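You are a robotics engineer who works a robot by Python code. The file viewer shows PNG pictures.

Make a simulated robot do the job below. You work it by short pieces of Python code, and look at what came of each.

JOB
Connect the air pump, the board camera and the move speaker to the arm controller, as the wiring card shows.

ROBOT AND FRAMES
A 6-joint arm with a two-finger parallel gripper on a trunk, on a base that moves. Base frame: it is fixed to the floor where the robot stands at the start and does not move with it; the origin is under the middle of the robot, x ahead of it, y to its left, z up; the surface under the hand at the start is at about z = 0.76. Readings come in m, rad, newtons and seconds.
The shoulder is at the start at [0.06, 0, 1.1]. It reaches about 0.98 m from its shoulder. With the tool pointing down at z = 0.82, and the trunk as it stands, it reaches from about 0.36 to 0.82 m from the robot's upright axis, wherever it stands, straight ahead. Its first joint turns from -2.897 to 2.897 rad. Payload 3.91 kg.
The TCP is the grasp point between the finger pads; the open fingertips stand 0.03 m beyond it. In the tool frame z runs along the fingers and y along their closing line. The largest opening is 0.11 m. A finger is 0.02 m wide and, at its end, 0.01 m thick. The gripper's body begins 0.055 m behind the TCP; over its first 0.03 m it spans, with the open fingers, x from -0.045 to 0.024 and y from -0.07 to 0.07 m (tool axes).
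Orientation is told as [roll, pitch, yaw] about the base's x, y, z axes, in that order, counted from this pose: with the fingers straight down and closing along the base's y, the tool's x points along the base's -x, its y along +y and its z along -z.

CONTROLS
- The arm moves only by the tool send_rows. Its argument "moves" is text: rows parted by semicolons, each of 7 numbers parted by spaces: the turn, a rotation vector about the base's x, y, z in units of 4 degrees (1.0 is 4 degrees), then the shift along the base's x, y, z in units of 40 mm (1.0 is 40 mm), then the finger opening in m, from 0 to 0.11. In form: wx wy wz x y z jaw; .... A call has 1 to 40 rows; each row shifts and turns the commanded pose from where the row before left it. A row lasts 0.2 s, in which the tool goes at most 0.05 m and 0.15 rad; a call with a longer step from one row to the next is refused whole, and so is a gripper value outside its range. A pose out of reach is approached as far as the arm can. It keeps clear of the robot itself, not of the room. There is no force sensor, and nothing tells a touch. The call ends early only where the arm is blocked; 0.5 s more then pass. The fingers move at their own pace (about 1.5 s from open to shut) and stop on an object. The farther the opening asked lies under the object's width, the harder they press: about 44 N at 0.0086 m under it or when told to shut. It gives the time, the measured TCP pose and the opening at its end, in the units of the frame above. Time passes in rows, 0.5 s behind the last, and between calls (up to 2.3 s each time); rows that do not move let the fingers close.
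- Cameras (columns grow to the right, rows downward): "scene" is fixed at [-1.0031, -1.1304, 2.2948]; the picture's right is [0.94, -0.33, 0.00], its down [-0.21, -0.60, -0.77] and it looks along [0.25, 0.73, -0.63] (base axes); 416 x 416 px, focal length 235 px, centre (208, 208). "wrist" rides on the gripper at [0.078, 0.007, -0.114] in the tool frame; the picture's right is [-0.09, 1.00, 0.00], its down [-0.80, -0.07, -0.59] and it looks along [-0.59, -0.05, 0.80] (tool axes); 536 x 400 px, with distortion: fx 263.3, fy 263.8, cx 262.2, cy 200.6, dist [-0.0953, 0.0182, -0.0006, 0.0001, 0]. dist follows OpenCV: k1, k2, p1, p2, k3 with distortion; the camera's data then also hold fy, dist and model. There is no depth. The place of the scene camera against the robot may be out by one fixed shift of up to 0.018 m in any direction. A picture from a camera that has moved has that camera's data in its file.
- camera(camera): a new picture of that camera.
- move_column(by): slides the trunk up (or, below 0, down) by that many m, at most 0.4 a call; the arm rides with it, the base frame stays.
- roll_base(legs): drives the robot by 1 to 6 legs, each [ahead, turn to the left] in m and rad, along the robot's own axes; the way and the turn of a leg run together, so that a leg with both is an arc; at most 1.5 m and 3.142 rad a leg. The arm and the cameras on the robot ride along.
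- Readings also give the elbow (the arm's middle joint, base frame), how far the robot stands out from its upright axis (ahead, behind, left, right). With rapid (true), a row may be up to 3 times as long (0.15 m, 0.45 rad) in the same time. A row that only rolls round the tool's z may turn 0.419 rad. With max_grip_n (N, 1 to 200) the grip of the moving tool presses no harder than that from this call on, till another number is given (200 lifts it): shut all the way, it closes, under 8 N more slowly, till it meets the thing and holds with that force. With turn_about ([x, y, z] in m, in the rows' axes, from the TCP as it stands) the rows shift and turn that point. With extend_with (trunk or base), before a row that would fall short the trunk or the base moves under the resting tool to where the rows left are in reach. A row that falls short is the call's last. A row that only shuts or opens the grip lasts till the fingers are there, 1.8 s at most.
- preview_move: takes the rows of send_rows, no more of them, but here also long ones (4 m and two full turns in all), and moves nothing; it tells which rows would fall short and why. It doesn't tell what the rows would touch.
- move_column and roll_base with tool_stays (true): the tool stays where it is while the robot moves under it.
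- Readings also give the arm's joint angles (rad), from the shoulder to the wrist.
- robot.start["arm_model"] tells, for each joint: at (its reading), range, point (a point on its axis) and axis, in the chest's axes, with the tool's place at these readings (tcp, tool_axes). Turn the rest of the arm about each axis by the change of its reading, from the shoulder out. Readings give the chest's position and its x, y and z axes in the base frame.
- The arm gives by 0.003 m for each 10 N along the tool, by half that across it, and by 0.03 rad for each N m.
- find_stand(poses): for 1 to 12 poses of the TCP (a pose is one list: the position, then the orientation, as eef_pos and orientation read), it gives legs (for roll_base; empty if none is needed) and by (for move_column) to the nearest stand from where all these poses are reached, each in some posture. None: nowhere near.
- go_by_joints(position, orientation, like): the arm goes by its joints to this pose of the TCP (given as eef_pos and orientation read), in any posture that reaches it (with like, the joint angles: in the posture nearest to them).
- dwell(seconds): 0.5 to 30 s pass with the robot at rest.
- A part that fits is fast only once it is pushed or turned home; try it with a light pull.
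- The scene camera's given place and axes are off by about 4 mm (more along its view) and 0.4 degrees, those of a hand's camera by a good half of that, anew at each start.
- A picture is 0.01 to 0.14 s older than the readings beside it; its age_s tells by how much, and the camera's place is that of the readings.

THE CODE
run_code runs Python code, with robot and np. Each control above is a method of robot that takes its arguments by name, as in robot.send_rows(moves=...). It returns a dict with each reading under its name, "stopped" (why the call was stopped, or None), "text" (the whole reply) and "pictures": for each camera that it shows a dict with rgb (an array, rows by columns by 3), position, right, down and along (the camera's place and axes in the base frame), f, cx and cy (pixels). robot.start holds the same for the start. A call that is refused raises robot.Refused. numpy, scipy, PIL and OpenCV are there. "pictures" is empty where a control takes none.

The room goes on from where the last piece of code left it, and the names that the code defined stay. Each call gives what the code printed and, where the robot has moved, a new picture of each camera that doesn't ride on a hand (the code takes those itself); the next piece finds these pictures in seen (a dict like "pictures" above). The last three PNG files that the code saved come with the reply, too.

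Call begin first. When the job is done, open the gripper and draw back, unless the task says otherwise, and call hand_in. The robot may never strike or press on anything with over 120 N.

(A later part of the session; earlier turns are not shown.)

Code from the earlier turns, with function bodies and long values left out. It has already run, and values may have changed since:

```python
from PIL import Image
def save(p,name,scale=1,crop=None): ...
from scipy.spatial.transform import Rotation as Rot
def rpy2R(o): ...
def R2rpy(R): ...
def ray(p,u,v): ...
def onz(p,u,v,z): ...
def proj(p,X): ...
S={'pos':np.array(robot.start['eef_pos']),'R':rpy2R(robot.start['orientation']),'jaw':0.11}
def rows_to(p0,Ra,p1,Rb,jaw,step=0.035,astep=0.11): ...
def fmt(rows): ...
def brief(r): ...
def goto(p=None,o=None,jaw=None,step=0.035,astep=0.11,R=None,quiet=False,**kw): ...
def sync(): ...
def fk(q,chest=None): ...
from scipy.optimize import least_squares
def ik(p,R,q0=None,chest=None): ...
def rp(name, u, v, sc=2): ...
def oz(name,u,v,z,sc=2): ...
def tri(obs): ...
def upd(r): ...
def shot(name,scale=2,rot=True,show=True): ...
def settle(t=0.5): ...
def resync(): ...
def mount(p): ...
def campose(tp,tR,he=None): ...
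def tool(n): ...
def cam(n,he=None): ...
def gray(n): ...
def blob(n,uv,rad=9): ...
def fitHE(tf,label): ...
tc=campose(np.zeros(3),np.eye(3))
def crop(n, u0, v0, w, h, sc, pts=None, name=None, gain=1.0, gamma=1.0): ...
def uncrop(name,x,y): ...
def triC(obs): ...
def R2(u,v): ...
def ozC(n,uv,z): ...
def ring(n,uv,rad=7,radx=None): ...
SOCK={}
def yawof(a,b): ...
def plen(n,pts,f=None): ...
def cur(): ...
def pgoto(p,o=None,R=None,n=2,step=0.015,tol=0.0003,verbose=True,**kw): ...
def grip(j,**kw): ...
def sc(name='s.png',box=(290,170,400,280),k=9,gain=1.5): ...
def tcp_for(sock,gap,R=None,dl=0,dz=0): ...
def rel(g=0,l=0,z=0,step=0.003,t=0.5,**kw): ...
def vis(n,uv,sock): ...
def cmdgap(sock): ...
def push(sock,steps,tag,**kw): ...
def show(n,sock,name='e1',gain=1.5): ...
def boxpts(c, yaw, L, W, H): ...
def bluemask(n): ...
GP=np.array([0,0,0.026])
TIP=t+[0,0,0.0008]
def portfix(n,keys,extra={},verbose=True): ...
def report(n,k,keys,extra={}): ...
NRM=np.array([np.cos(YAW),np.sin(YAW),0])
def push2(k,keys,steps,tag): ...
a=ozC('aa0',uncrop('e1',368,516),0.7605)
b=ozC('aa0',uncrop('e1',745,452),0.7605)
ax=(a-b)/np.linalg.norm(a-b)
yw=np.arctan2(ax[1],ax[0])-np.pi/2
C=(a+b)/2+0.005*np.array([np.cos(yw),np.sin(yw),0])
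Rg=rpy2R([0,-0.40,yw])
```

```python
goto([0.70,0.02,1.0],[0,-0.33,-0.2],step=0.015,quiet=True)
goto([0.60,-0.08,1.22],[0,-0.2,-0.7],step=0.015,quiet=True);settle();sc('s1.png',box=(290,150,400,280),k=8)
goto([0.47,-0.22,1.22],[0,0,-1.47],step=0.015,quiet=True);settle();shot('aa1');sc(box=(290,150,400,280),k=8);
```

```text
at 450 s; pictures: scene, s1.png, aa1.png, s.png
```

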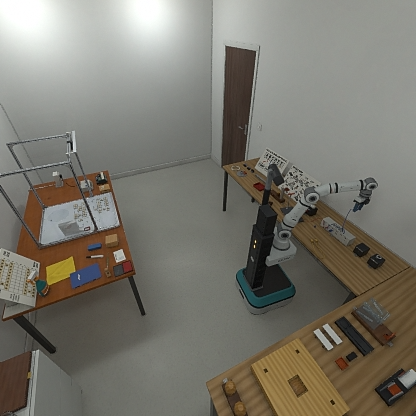

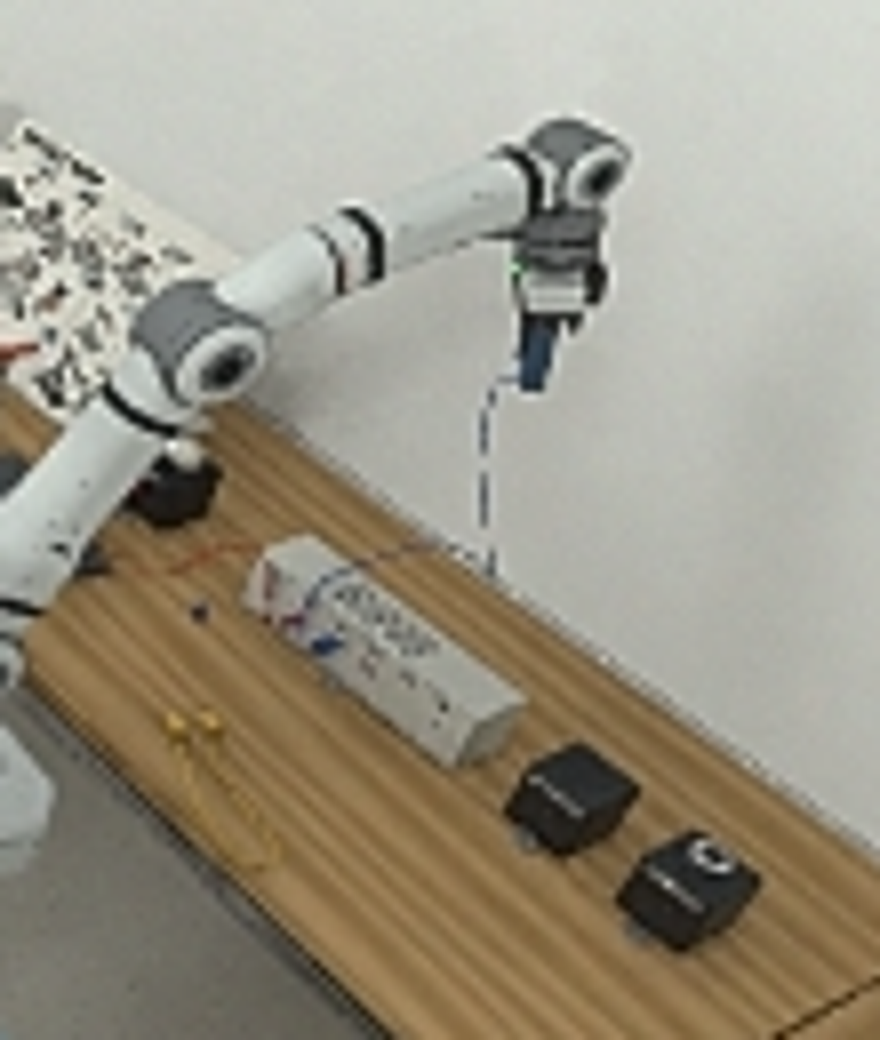

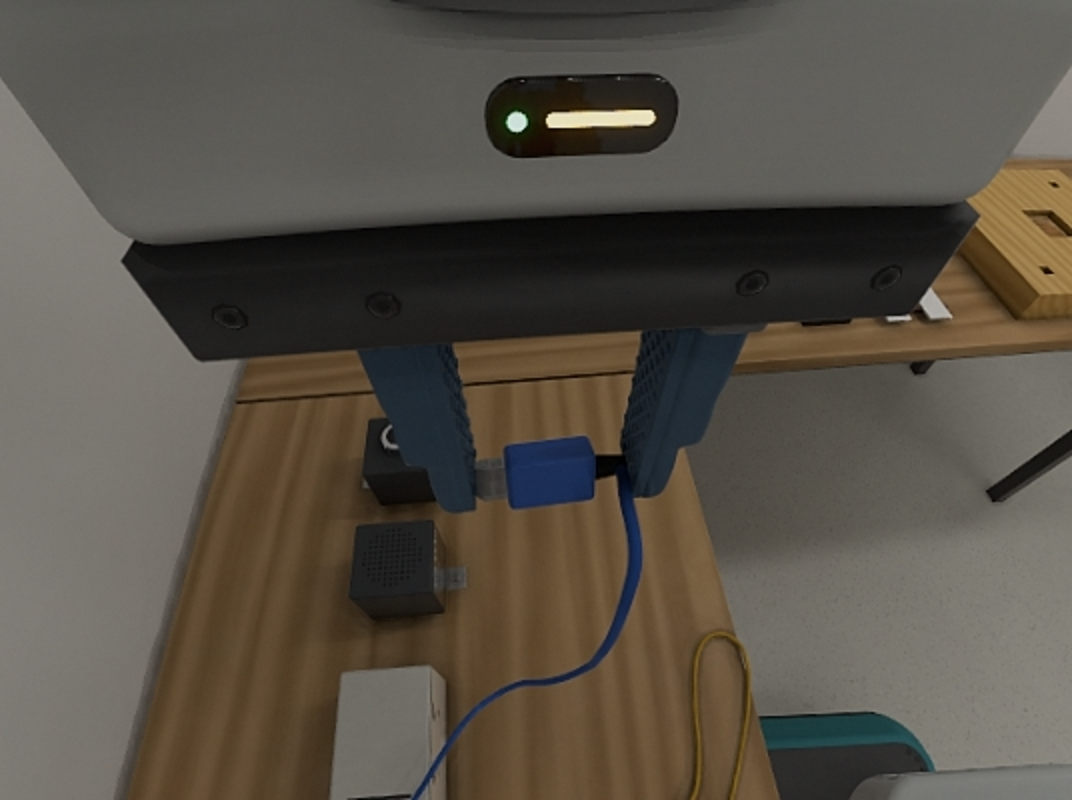

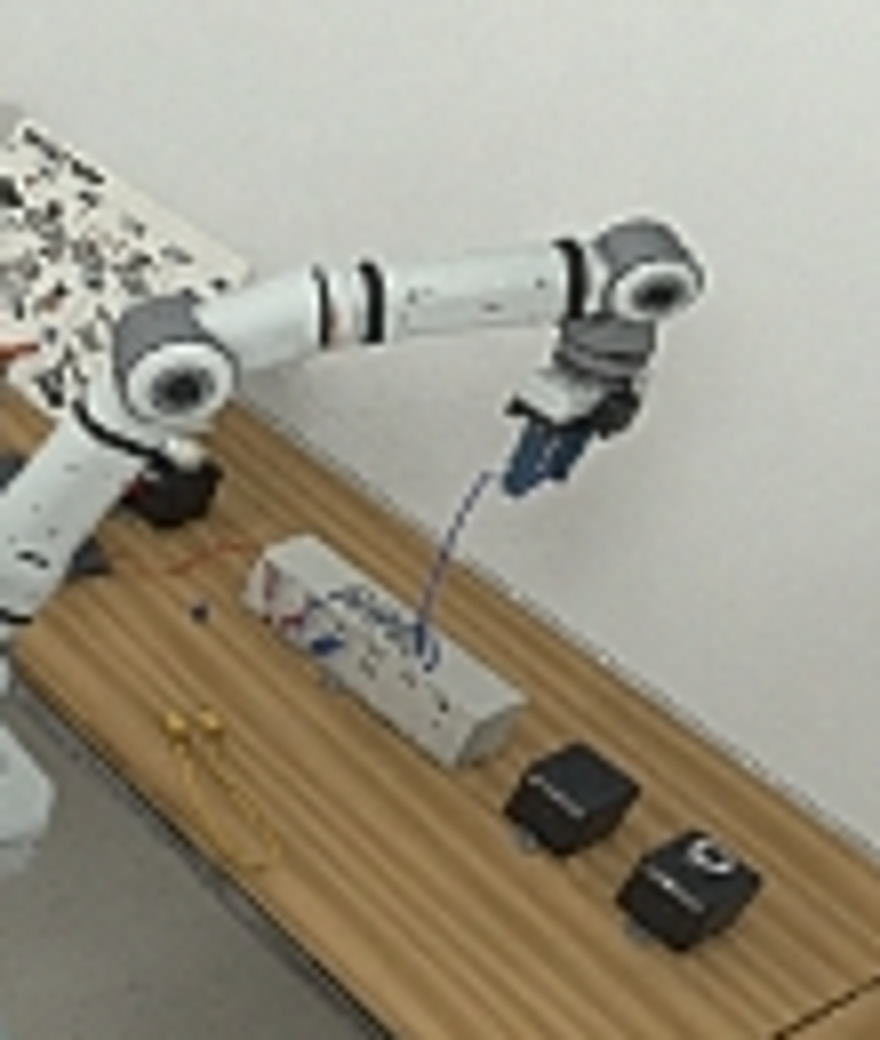

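```python
goto([0.35,-0.28,1.17],step=0.012,quiet=True);settle();sc('s1.png',box=(290,170,400,280),k=8)
goto([0.37,-0.42,1.03],step=0.012,quiet=True);settle();sc(box=(290,170,400,280),k=8);print(S['last']['stands out'])
```

```text
[0.428, 0.26, 0.263, 0.475]
at 458 s; pictures: scene, s1.png, s.png
```

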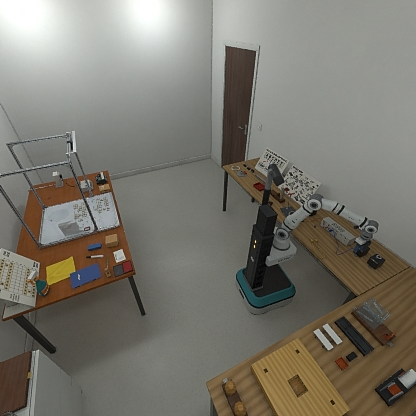

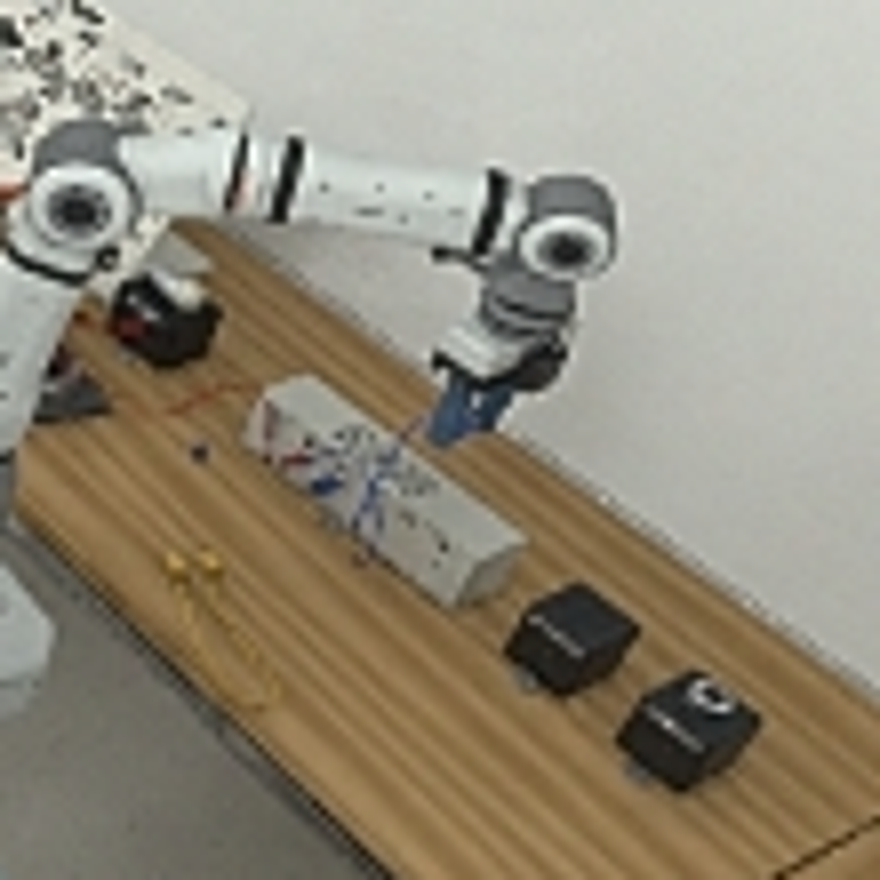

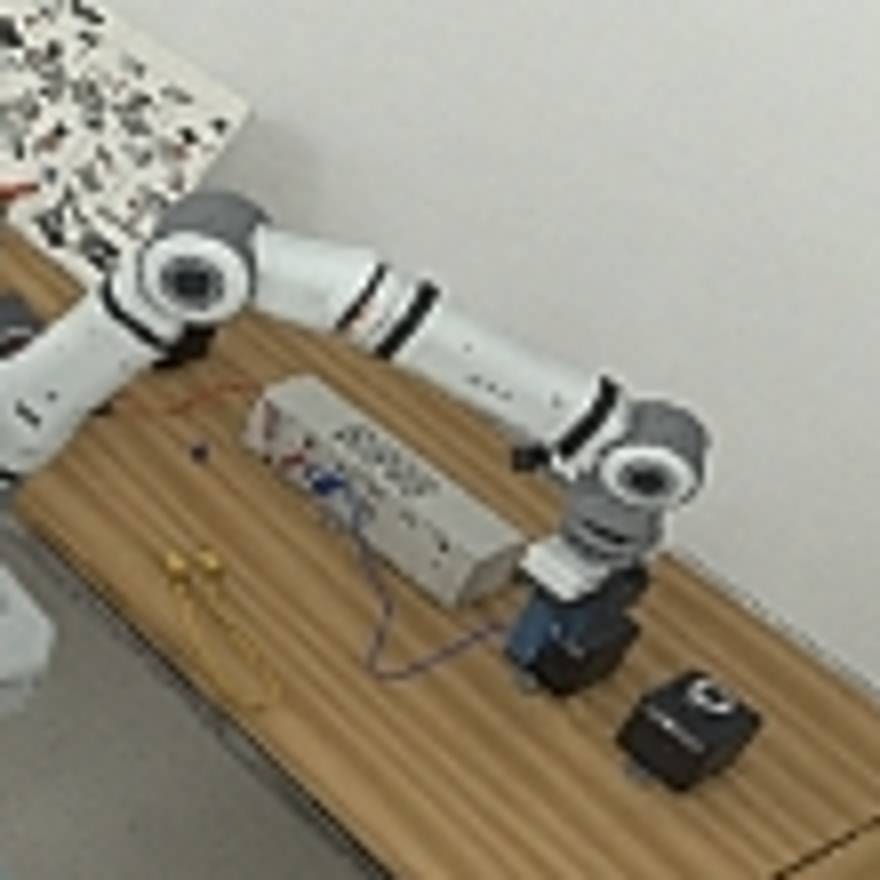

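```python
print(onz(seen['scene'],372,305,0.8),onz(seen['scene'],388,318,0.8))
Rs=rpy2R([0,0.97,-1.47]);D=np.array([0.45,-0.41,0.7605+0.0125])
print(ik(D-Rs@GP,Rs))
goto([0.43,-0.43,0.93],[0,0.3,-1.47],step=0.012,astep=0.07,quiet=True)
goto(D-Rs@GP+[0,0,0.06],R=Rs,step=0.012,astep=0.07,quiet=True);settle()
pgoto(D-Rs@GP+[0,0,0.015],R=Rs,step=0.008,n=1);print(S['last']['stands out']);shot('s6');sc(box=(300,205,400,305),k=10);
```

```text
[ 0.2968 -0.7293  0.8   ] [ 0.3203 -0.8299  0.8   ]
(array([0.9719, 1.1453, 0.    , 0.9053, 0.4407, 1.9626, 0.4765]), np.float64(1.6531086883253156e-13))
at [ 0.4525 -0.4311  0.8027] err mm [0.36 0.25 0.04] ang [0.001 0.005 0.003] open 0.044
[0.527, 0.26, 0.263, 0.662]
at 466 s; pictures: scene, s6.png, s.png
```

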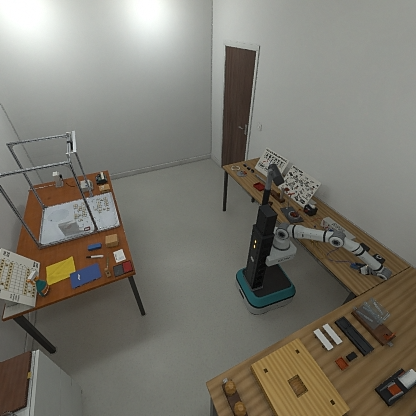

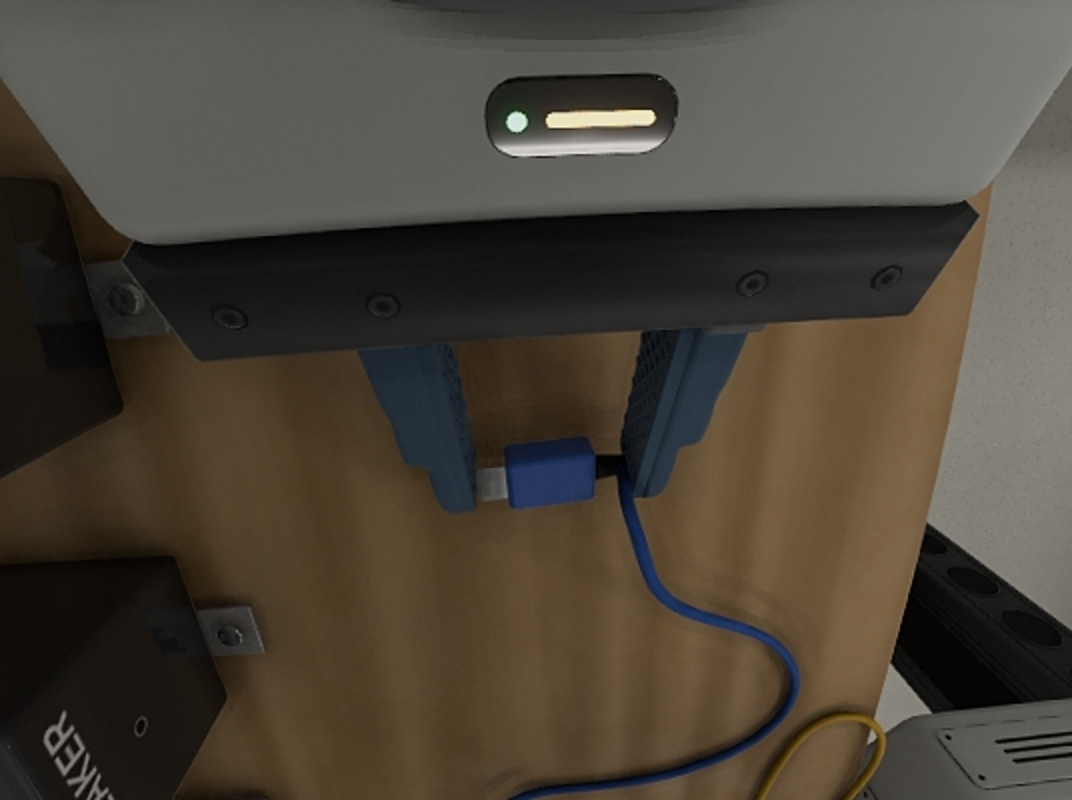

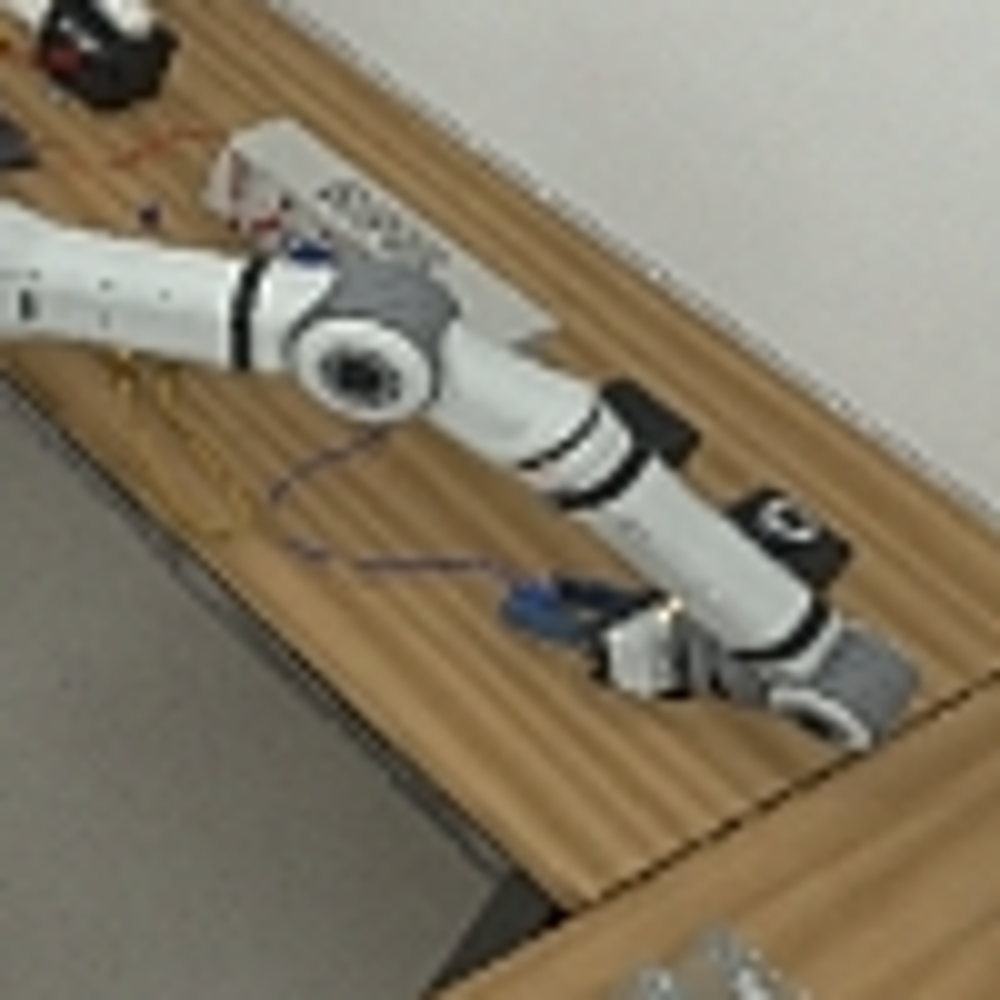

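```python
goto(S['pos']-[0,0,0.0155],step=0.003,quiet=True);settle();print(cur()[0],S['pos'],S['last']['chest position'])
grip(0.06);settle(1);shot('s7')
```

```text
[ 0.4529 -0.4317  0.7871] [ 0.4522 -0.4313  0.7872] [0.0001, -0.0005, 0.9101]
opening 0.0599
at 470 s; pictures: scene, s7.png
```

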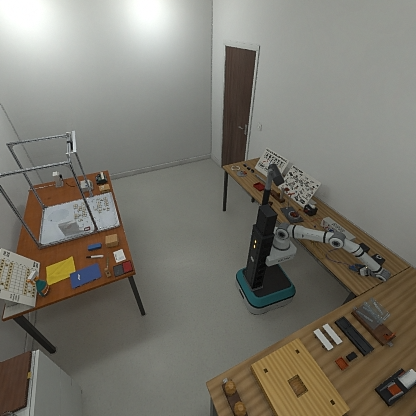

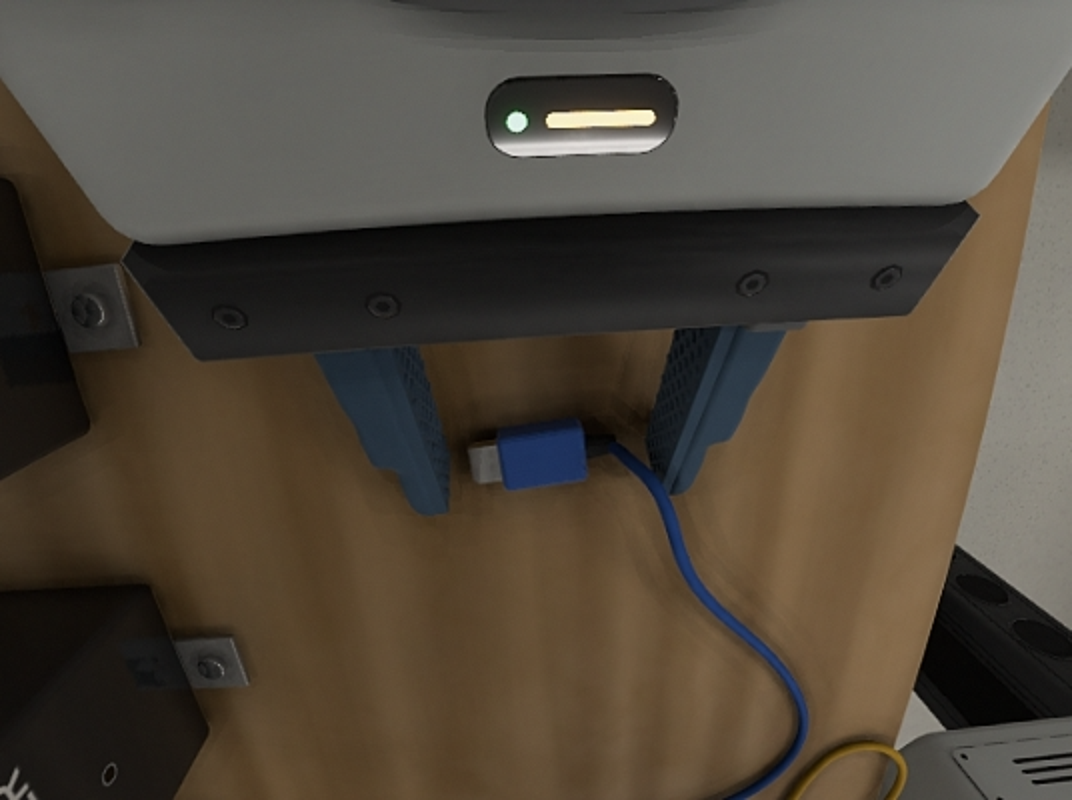

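```python
grip(0.085)
goto(S['pos']-0.04*S['R'][:,2]+[0,0,0.015],step=0.008,quiet=True)
goto([0.45,-0.44,0.90],[0,0,-1.47],step=0.015,quiet=True);settle();shot('s7b')
goto([0.435,-0.425,0.86],[0,0,0.15],step=0.015,jaw=0.06,quiet=True);settle();shot('s8')
crop('s8',*proj(cam('s8'),[0.453,-0.415,0.766])[0],90,90,10,None,'e1',gain=1.6);
```

```text
opening 0.0852
at 479 s; pictures: scene, s7b.png, s8.png, e1.png
```

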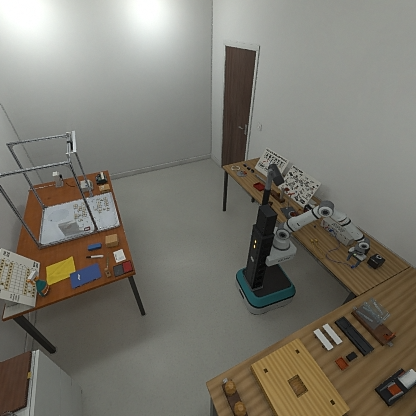

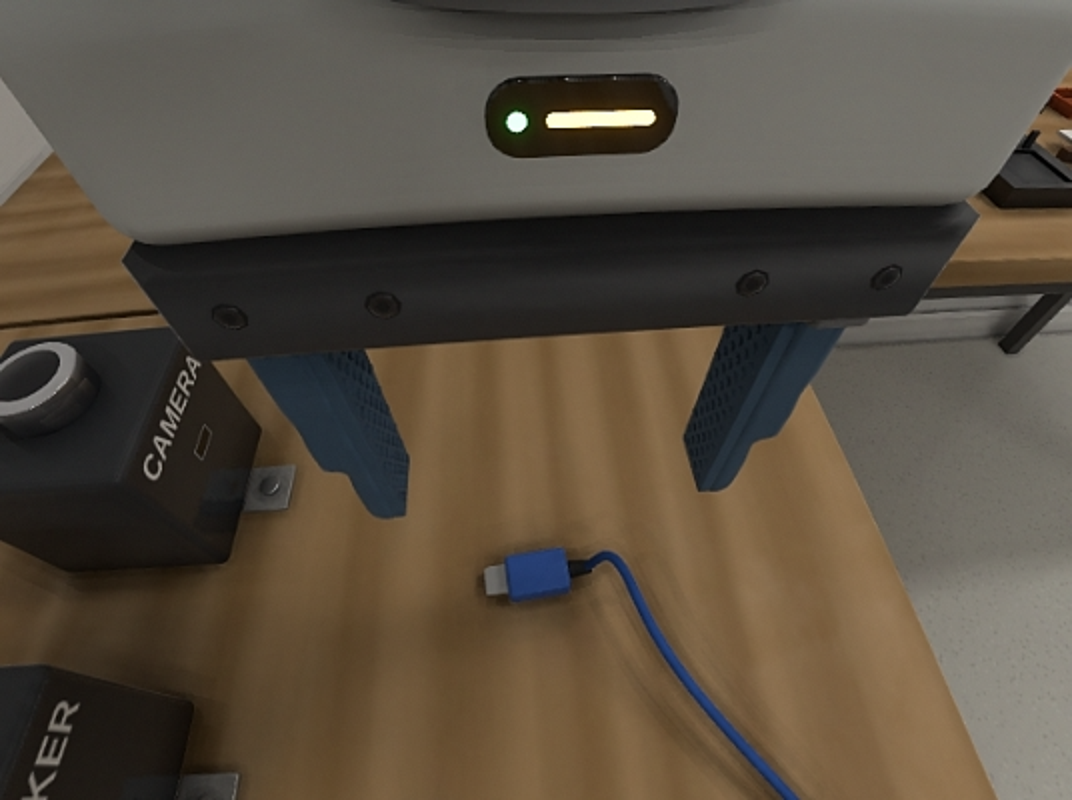

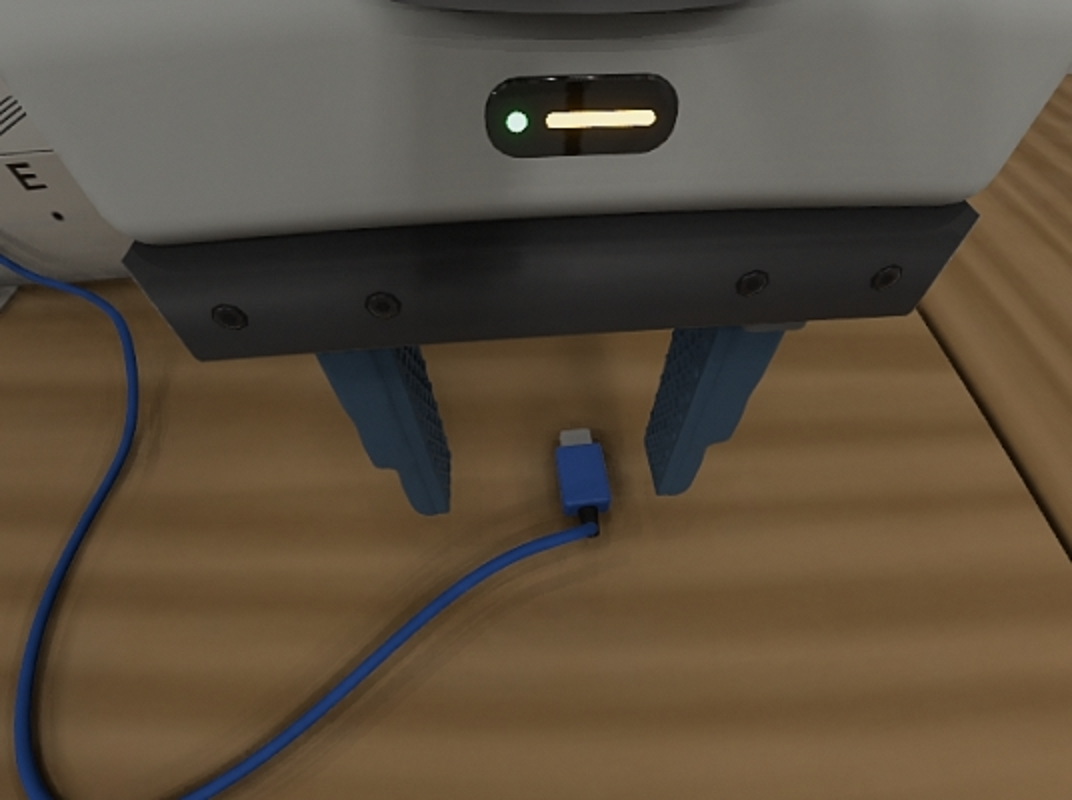

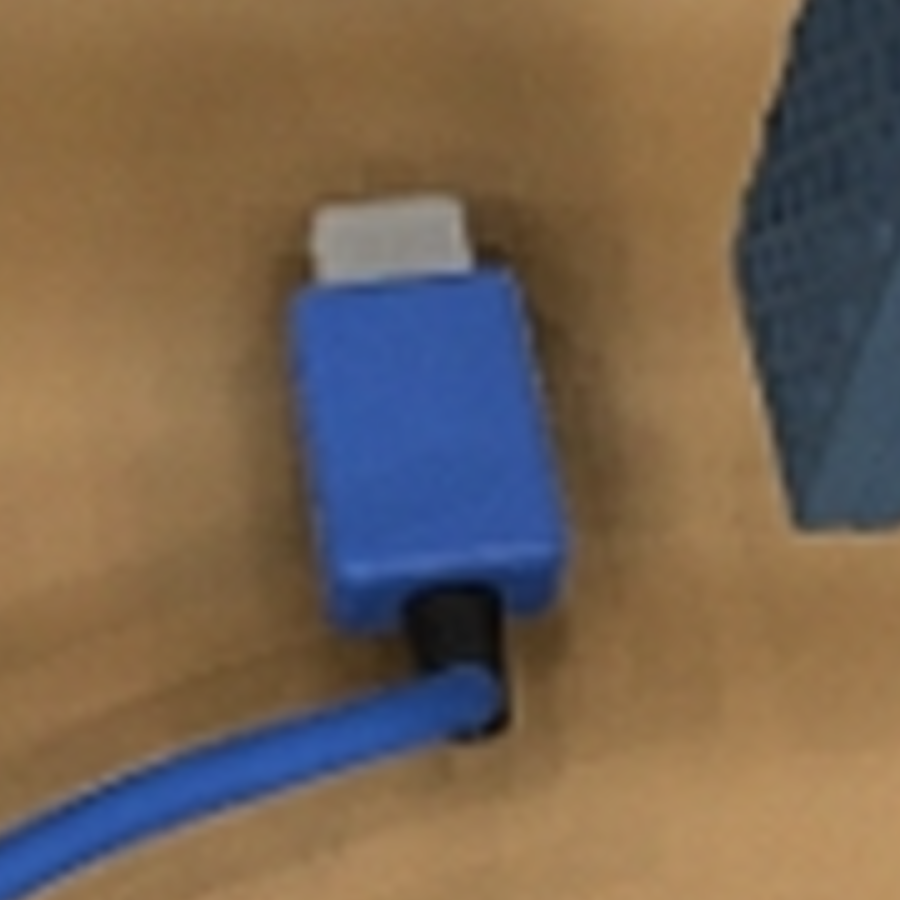

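```python
cs=[ozC('s8',uncrop('e1',*uv),0.7705) for uv in[(290,288),(514,270),(330,578),(570,548)]]
f=(cs[0]+cs[1])/2;b=(cs[2]+cs[3])/2;ax=(f-b)/np.linalg.norm(f-b);yw=np.arctan2(ax[1],ax[0]);print(f,b,yw)
grip(0.11)
views=[([0.535,-0.455,0.86],[0,-0.2,0.1]),([0.54,-0.47,0.86],[0,-0.1,0.6]),([0.54,-0.445,0.86],[0,-0.1,-0.4]),([0.555,-0.455,0.835],[0,0,0.1]),([0.59,-0.39,0.93],[0,-0.35,0.1]),
       ([0.545,-0.325,0.835],[0,0,0.1]),([0.525,-0.34,0.86],[0,-0.1,0.6]),([0.525,-0.315,0.86],[0,-0.1,-0.4]),([0.52,-0.325,0.86],[0,-0.2,0.1])]
ims=[];VO={'cam':[],'spk':[]}
for i,(p,o) in enumerate(views):
    if i in(4,5): goto([0.54,p[1],0.92],step=0.02,quiet=True)
    goto(p,o,step=0.015,astep=0.08,quiet=True);settle();n='vv%d'%i;shot(n,show=False)
    for k in (['cam'] if i<4 else ['cam','spk'] if i==4 else ['spk']):
        uv=proj(cam(n),SOCK[k])[0];q=ring(n,uv,9,15) if k=='cam' else ring(n,uv,7)
        VO[k].append((n,q));ims.append(crop(n,uv[0],uv[1],36,30,7,q,gain=2.5))
Image.fromarray(np.vstack([np.hstack(ims[:5]),np.hstack(ims[5:])])).save('e1.png')
for k in VO: print(k,triC(VO[k]))
```

```text
[ 0.4653 -0.4108  0.7705] [ 0.4414 -0.4149  0.7705] 0.16888736254566847
opening 0.1097
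cam (array([ 0.5957, -0.4516,  0.8041]), array([0.0004, 0.0006, 0.0016, 0.0027, 0.0003]))
spk (array([ 0.5812, -0.3224,  0.8054]), array([0.0001, 0.0018, 0.0006, 0.0013, 0.0005]))
at 506 s; pictures: scene, e1.png
```

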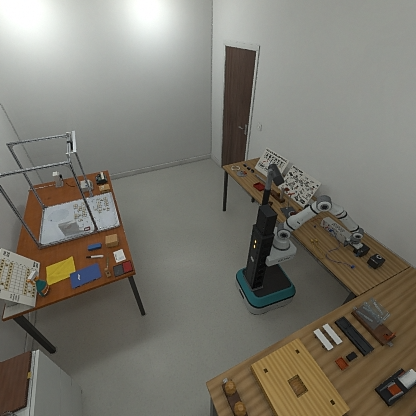

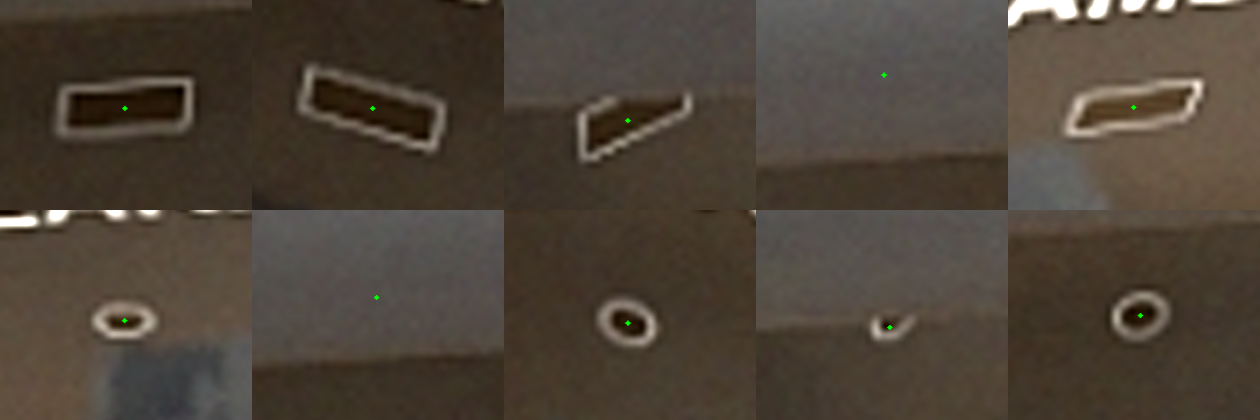

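```python
oc=[VO['cam'][i] for i in(0,1,4)]+[(n,ring(n,uv,7,12)) for n,uv in[('c13',R2(566,475)),('c11',R2(880,441))]]
os_=[VO['spk'][i] for i in(0,2,4)]+[(n,ring(n,uv,6)) for n,uv in[('c11',R2(589,466)),('c12',R2(416,482)),('c13',R2(241,497))]]
SOCK['cam'],e=triC(oc);print(SOCK['cam'],e);SOCK['spk'],e=triC(os_);print(SOCK['spk'],e)
for k,o in(('cam',oc),('spk',os_)): print(k,np.mean([ozC(n,uv,0.8051) for n,uv in o],0),np.std([ozC(n,uv,0.8051) for n,uv in o],0))
c=f-0.015*ax
goto([0.47,-0.40,0.88],[0,0,yw],jaw=0.03,step=0.02,quiet=True);settle(1)
pgoto([c[0],c[1],0.815],[0,0,yw],n=1,step=0.01);shot('t0',show=False)
crop('t0',*proj(cam('t0'),[c[0],c[1],0.766])[0],90,90,10,proj(cam('t0'),cs),'e1',gain=1.6);
```

```text
[ 0.5954 -0.4518  0.8041] [0.0002 0.0003 0.0001 0.0007 0.0003]
[ 0.5814 -0.3225  0.8053] [0.0002 0.0006 0.0004 0.0006 0.0009 0.0003]
cam [ 0.5943 -0.4515  0.8051] [0.0006 0.0005 0.    ]
spk [ 0.5815 -0.3224  0.8051] [0.0007 0.0003 0.    ]
at [ 0.4504 -0.4124  0.8156] err mm [-0.07  0.95  0.59] ang [0.004 0.001 0.001] open 0.0296
at 511 s; pictures: scene, e1.png
```

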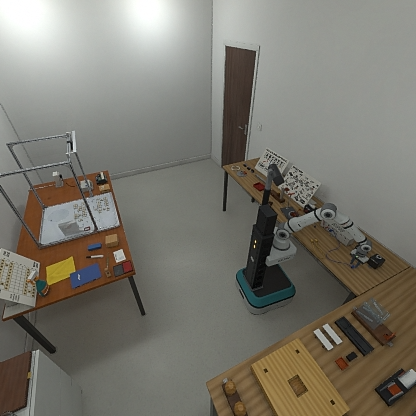

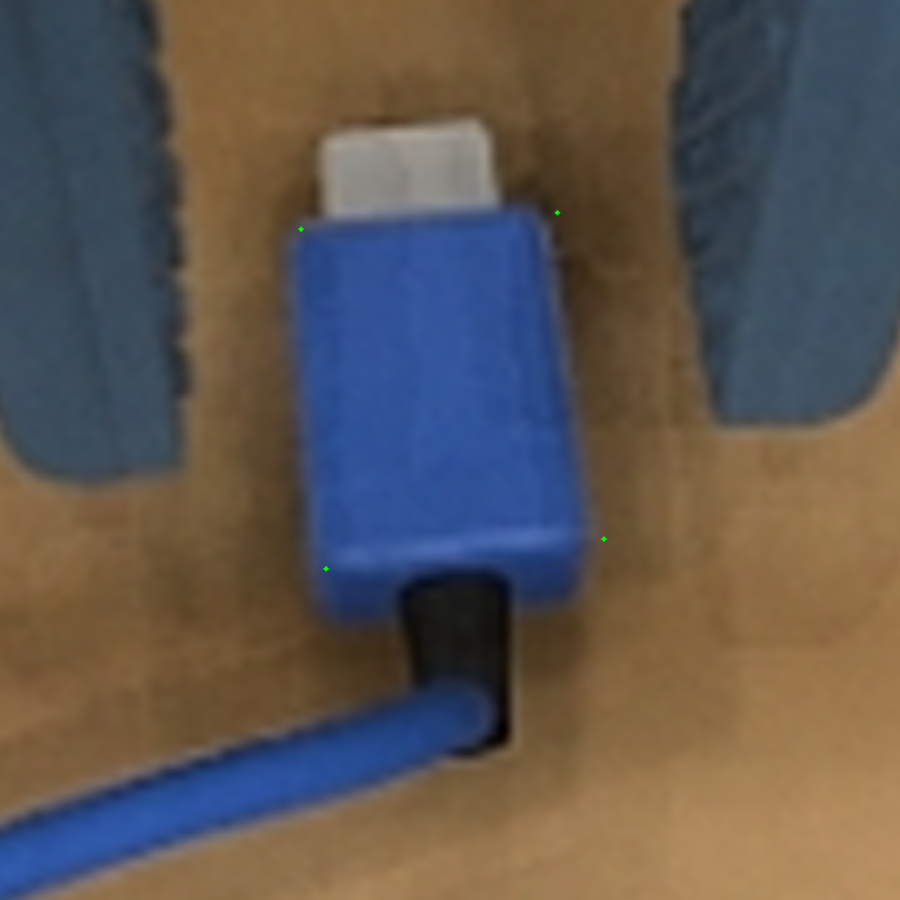

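```python
SOCK['cam']=np.array([0.5947,-0.4516,0.8048]);SOCK['spk']=np.array([0.5814,-0.3224,0.8052])
cs=[ozC('t0',uncrop('e1',*uv),0.7705) for uv in[(288,228),(546,208),(310,562),(587,535)]]
f=(cs[0]+cs[1])/2;b=(cs[2]+cs[3])/2;ax=(f-b)/np.linalg.norm(f-b);yw=np.arctan2(ax[1],ax[0]);print(f,yw)
c=f-0.0150*ax
pgoto([c[0],c[1],0.803],[0,0,yw],n=1,step=0.004)
pgoto([c[0],c[1],0.7910],[0,0,yw],n=1,step=0.003)
grip(0.0,max_grip_n=40);settle();print(cur()[0],S['last']['eef_pos'],S['last']['opening'],R2rpy(cur()[1]),S['last']['chest position']);shot('t3b',show=False)
goto(S['pos']+[0,0,0.04],step=0.008,quiet=True);settle();shot('t4b',show=False)
Image.fromarray(np.hstack([crop(n,258,175,50,100,9,proj(tc,TIP),gain=1.8) for n in('t3b','t4b','t3')])).save('e1.png')
```

```text
[ 0.4654 -0.41    0.7705] 0.16042946437016534
at [ 0.4491 -0.4121  0.8028] err mm [-1.52  0.28 -0.15] ang [-0.006 -0.003  0.001] open 0.0296
at [ 0.4516 -0.4137  0.7909] err mm [ 1.01 -1.26 -0.08] ang [ 0.005  0.003 -0.001] open 0.0296
opening 0.0168
[ 0.4521 -0.4133  0.7909] [0.4512, -0.4125, 0.7907] 0.0168 [0.0053 0.0018 0.1608] [0.0001, -0.0004, 0.9101]
at 518 s; pictures: scene, e1.png
```

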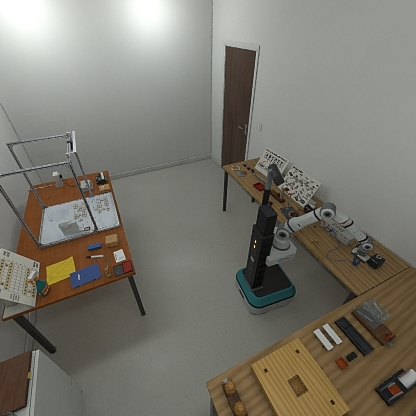

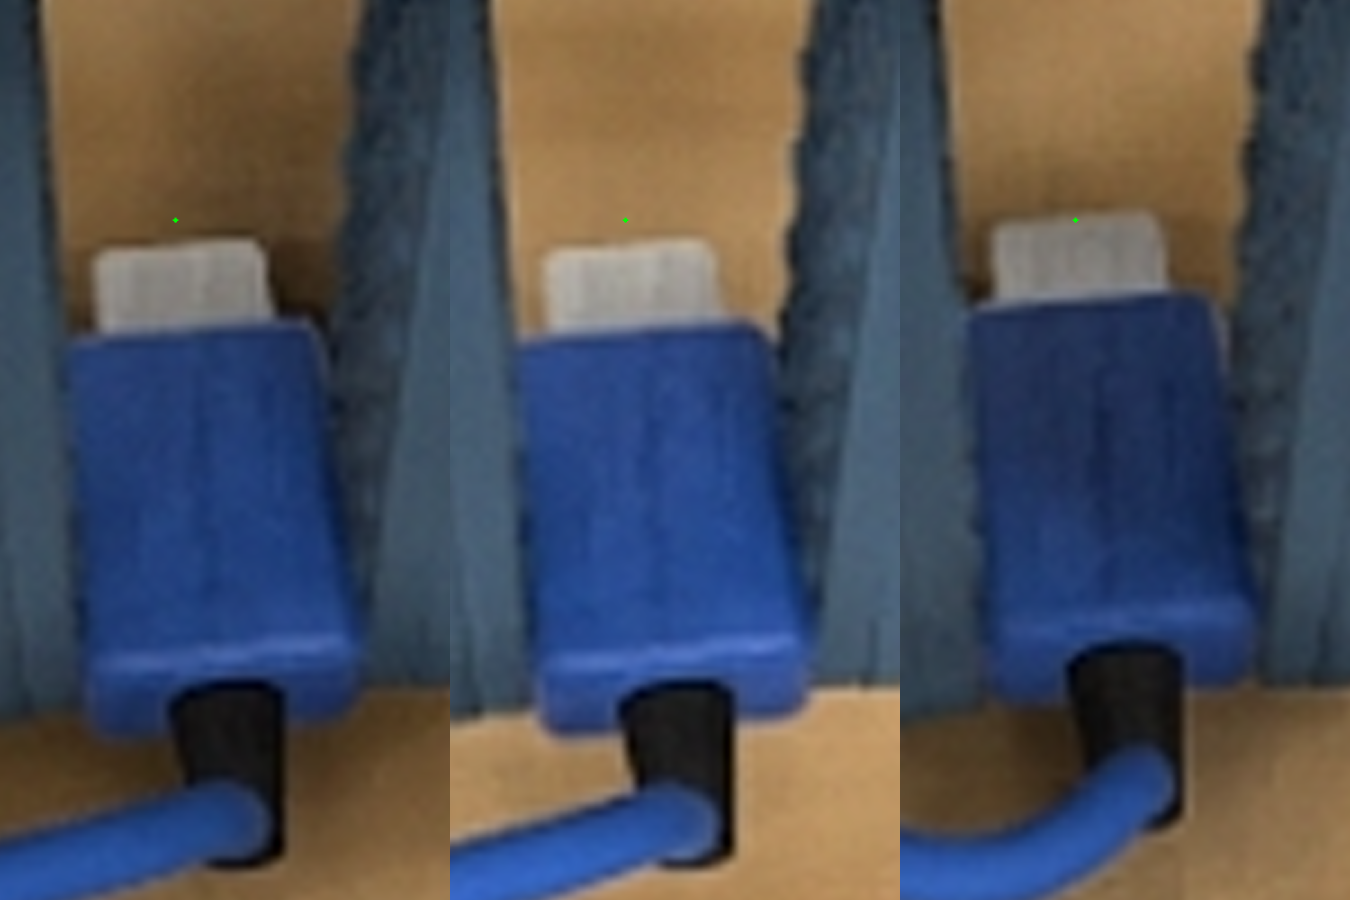

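```python
o,d=ray(tc,*uncrop('t3b',177,241));t=o+d*(0.0253-0.0008-o[2])/d[2];TIP=t+[0,0,0.0008];print(TIP)
YAW=0.098;NRM=np.array([np.cos(YAW),np.sin(YAW),0]);LAT=np.array([-np.sin(YAW),np.cos(YAW),0])
goto(tcp_for(SOCK['cam'],0.03),[0,0,YAW],step=0.01,quiet=True);settle()
pgoto(tcp_for(SOCK['cam'],0.012),[0,0,YAW],step=0.005,n=1)
shot('u2');show('u2',SOCK['cam'],gain=2.2)
uv=ring('u2',proj(cam('u2'),SOCK['cam'])[0],6,12);print(uv,proj(cam('u2'),SOCK['cam']));vis('u2',uv,SOCK['cam'])
```

```text
[-0.0238 -0.0001  0.0253]
at [ 0.559  -0.4551  0.8295] err mm [-0.04 -0.08 -0.61] ang [ 0.    -0.004  0.004] open 0.0168
tip rel socket (gap,lat,z) mm [11.95  0.01 -0.52]
[265.7217 211.7019] [[264.8428 212.4074]]
vis: tip-socket lat -0.59  z 0.16 (face known) | gap 11.40 (height known); FK gap 11.95 z -0.52
at 523 s; pictures: scene, u2.png, e1.png
```

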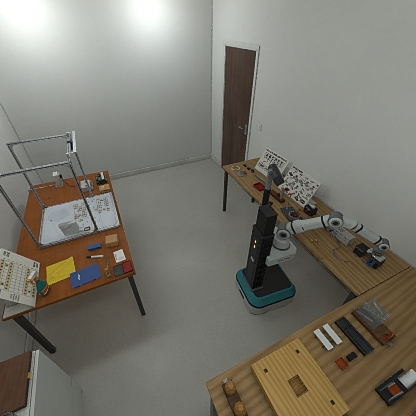

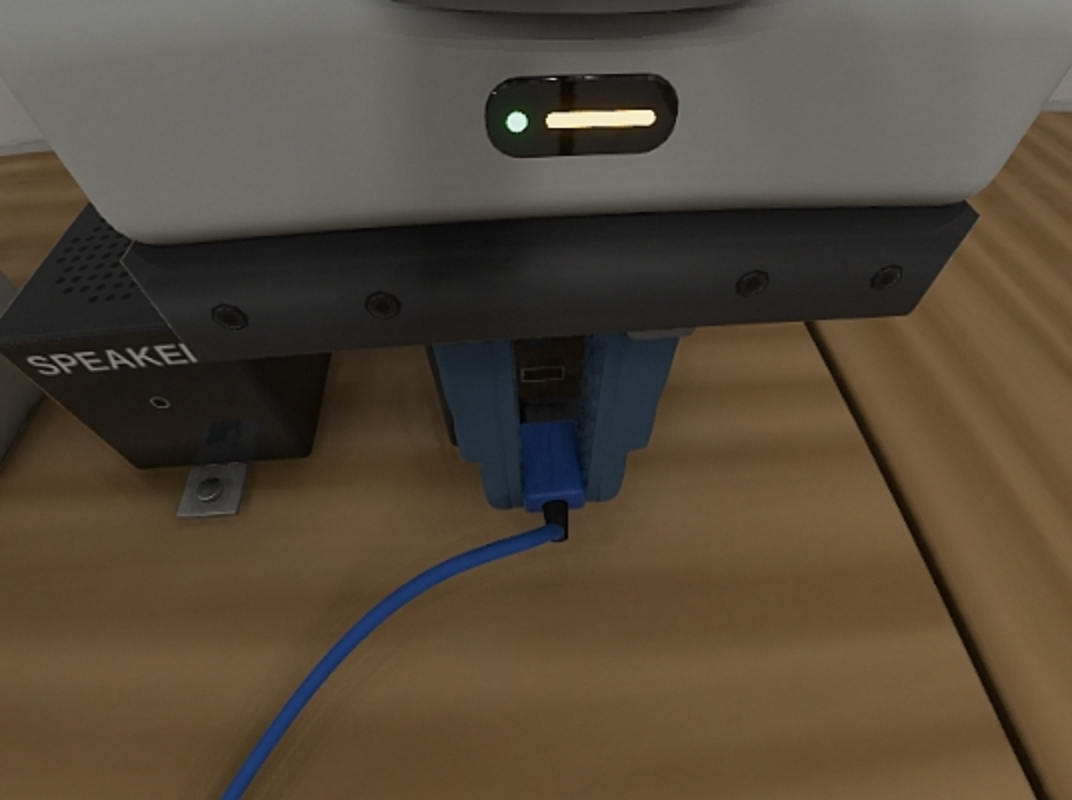

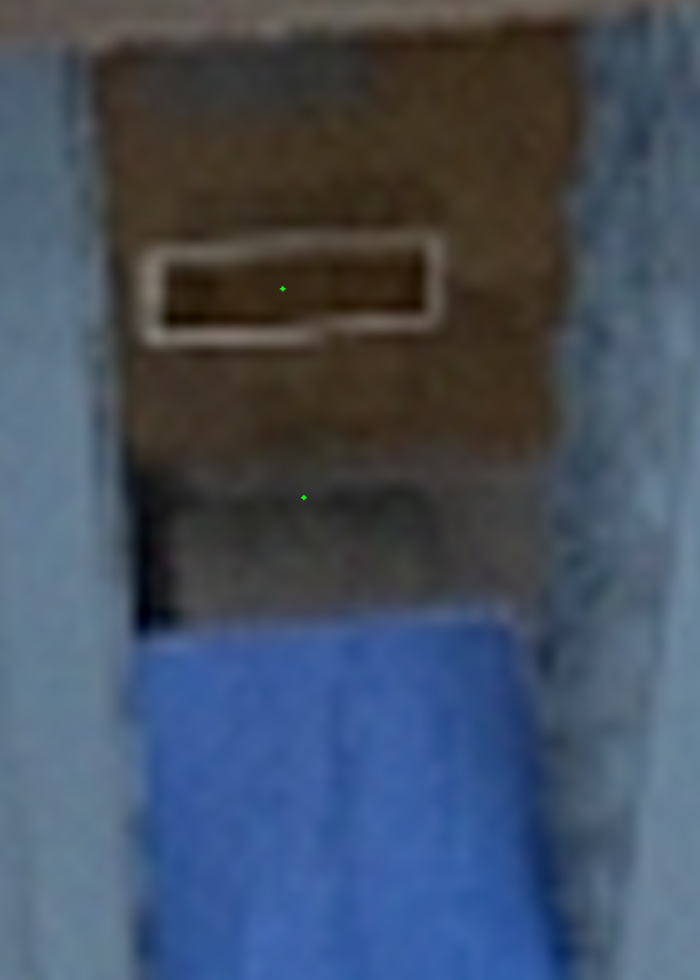

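```python
def fixpts(n,obs,target):
    tp,tR=tool(n)
    def pose(x): return tp+x[:3],Rot.from_rotvec(x[3:]).as_matrix()@tR
    def f(x):
        cc=campose(*pose(x));return np.concatenate([(proj(cc,X)[0]-b)/s_ for X,b,s_ in obs]+[x[:3]/0.0008,x[3:]/0.003])
    s=least_squares(f,np.zeros(6),x_scale=0.001);p_,R_=pose(s.x);d=p_+R_@TIP-target
    print('tip: gap %.2f lat %.2f z %.2f'%(-d@NRM*1e3,d@LAT*1e3,d[2]*1e3),'rpy',R2rpy(R_),s.fun[:-6].round(1));return d
us=ring('u2',proj(cam('u2'),SOCK['spk'])[0],7);print(us,proj(cam('u2'),SOCK['spk']))
d=fixpts('u2',[(SOCK['cam'],uncrop('e1',293,289),0.15),(SOCK['spk'],us,0.5)],SOCK['cam'])
rel((-d@NRM)-0.004,-d@LAT,-d[2]+0.0002)
shot('u3',show=False);show('u3',SOCK['cam'],gain=2.2);
```

```text
[455.614  198.2485] [[456.9163 198.386 ]]
tip: gap 12.10 lat 0.53 z -0.23 rpy [ 0.0008 -0.0039  0.1021] [ 0.  -0.   0.3  0.1]
tip rel socket (gap,lat,z) mm [ 4.51  0.93 -0.13]
at 524 s; pictures: scene, e1.png
```

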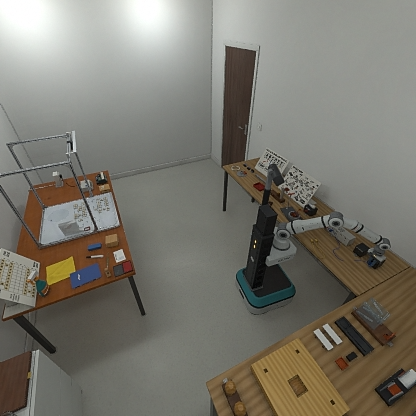

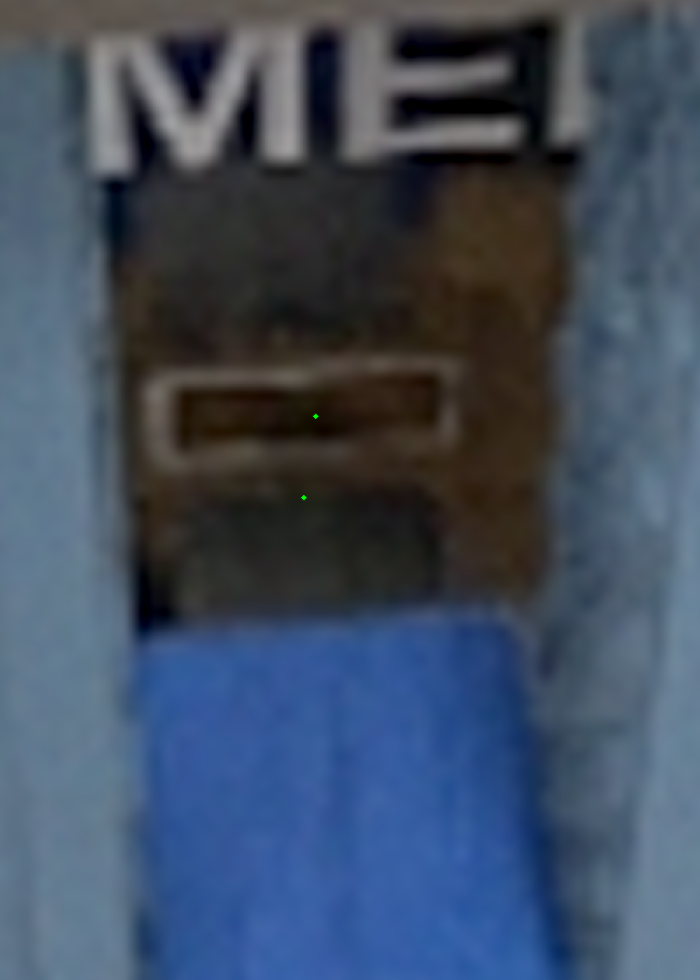

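```python
us=ring('u3',proj(cam('u3'),SOCK['spk'])[0],7)
d=fixpts('u3',[(SOCK['cam'],uncrop('e1',305,413),0.15),(SOCK['spk'],us,0.5)],SOCK['cam'])
rel(0.001,-d@LAT-0.0001,-d[2]+0.0002)
def push(sock,steps,tag,gain=2.2):
    ims=[]
    for i,g in enumerate(steps):
        r=rel(g,0,0,step=0.001);n=tag+str(i);shot(n,show=False)
        print('cmd gap %.1f'%cmdgap(sock),'pitch %.3f'%R2rpy(tool(n)[1])[1],'open',S['last']['opening'],end=' ');ims.append(show(n,sock,None,gain)[:,110:570])
        if r['stopped']:break
    Image.fromarray(np.hstack(ims)).save('e1.png')
push(SOCK['cam'],[0.0035,0.002,0.002],'v')
```

```text
tip: gap 4.76 lat 0.49 z -0.05 rpy [ 0.0012 -0.0031  0.1034] [-0.1 -0.1  0.2  0.2]
cmd gap -0.6 pitch -0.003 open 0.0168 tip rel socket (gap,lat,z) mm [-0.11 -1.12 -0.44]
cmd gap -2.6 pitch -0.003 open 0.0168 tip rel socket (gap,lat,z) mm [-1.52 -1.28  0.33]
cmd gap -4.6 pitch -0.000 open 0.0168 tip rel socket (gap,lat,z) mm [-3.25 -0.87  0.4 ]
at 529 s; pictures: scene, e1.png
```

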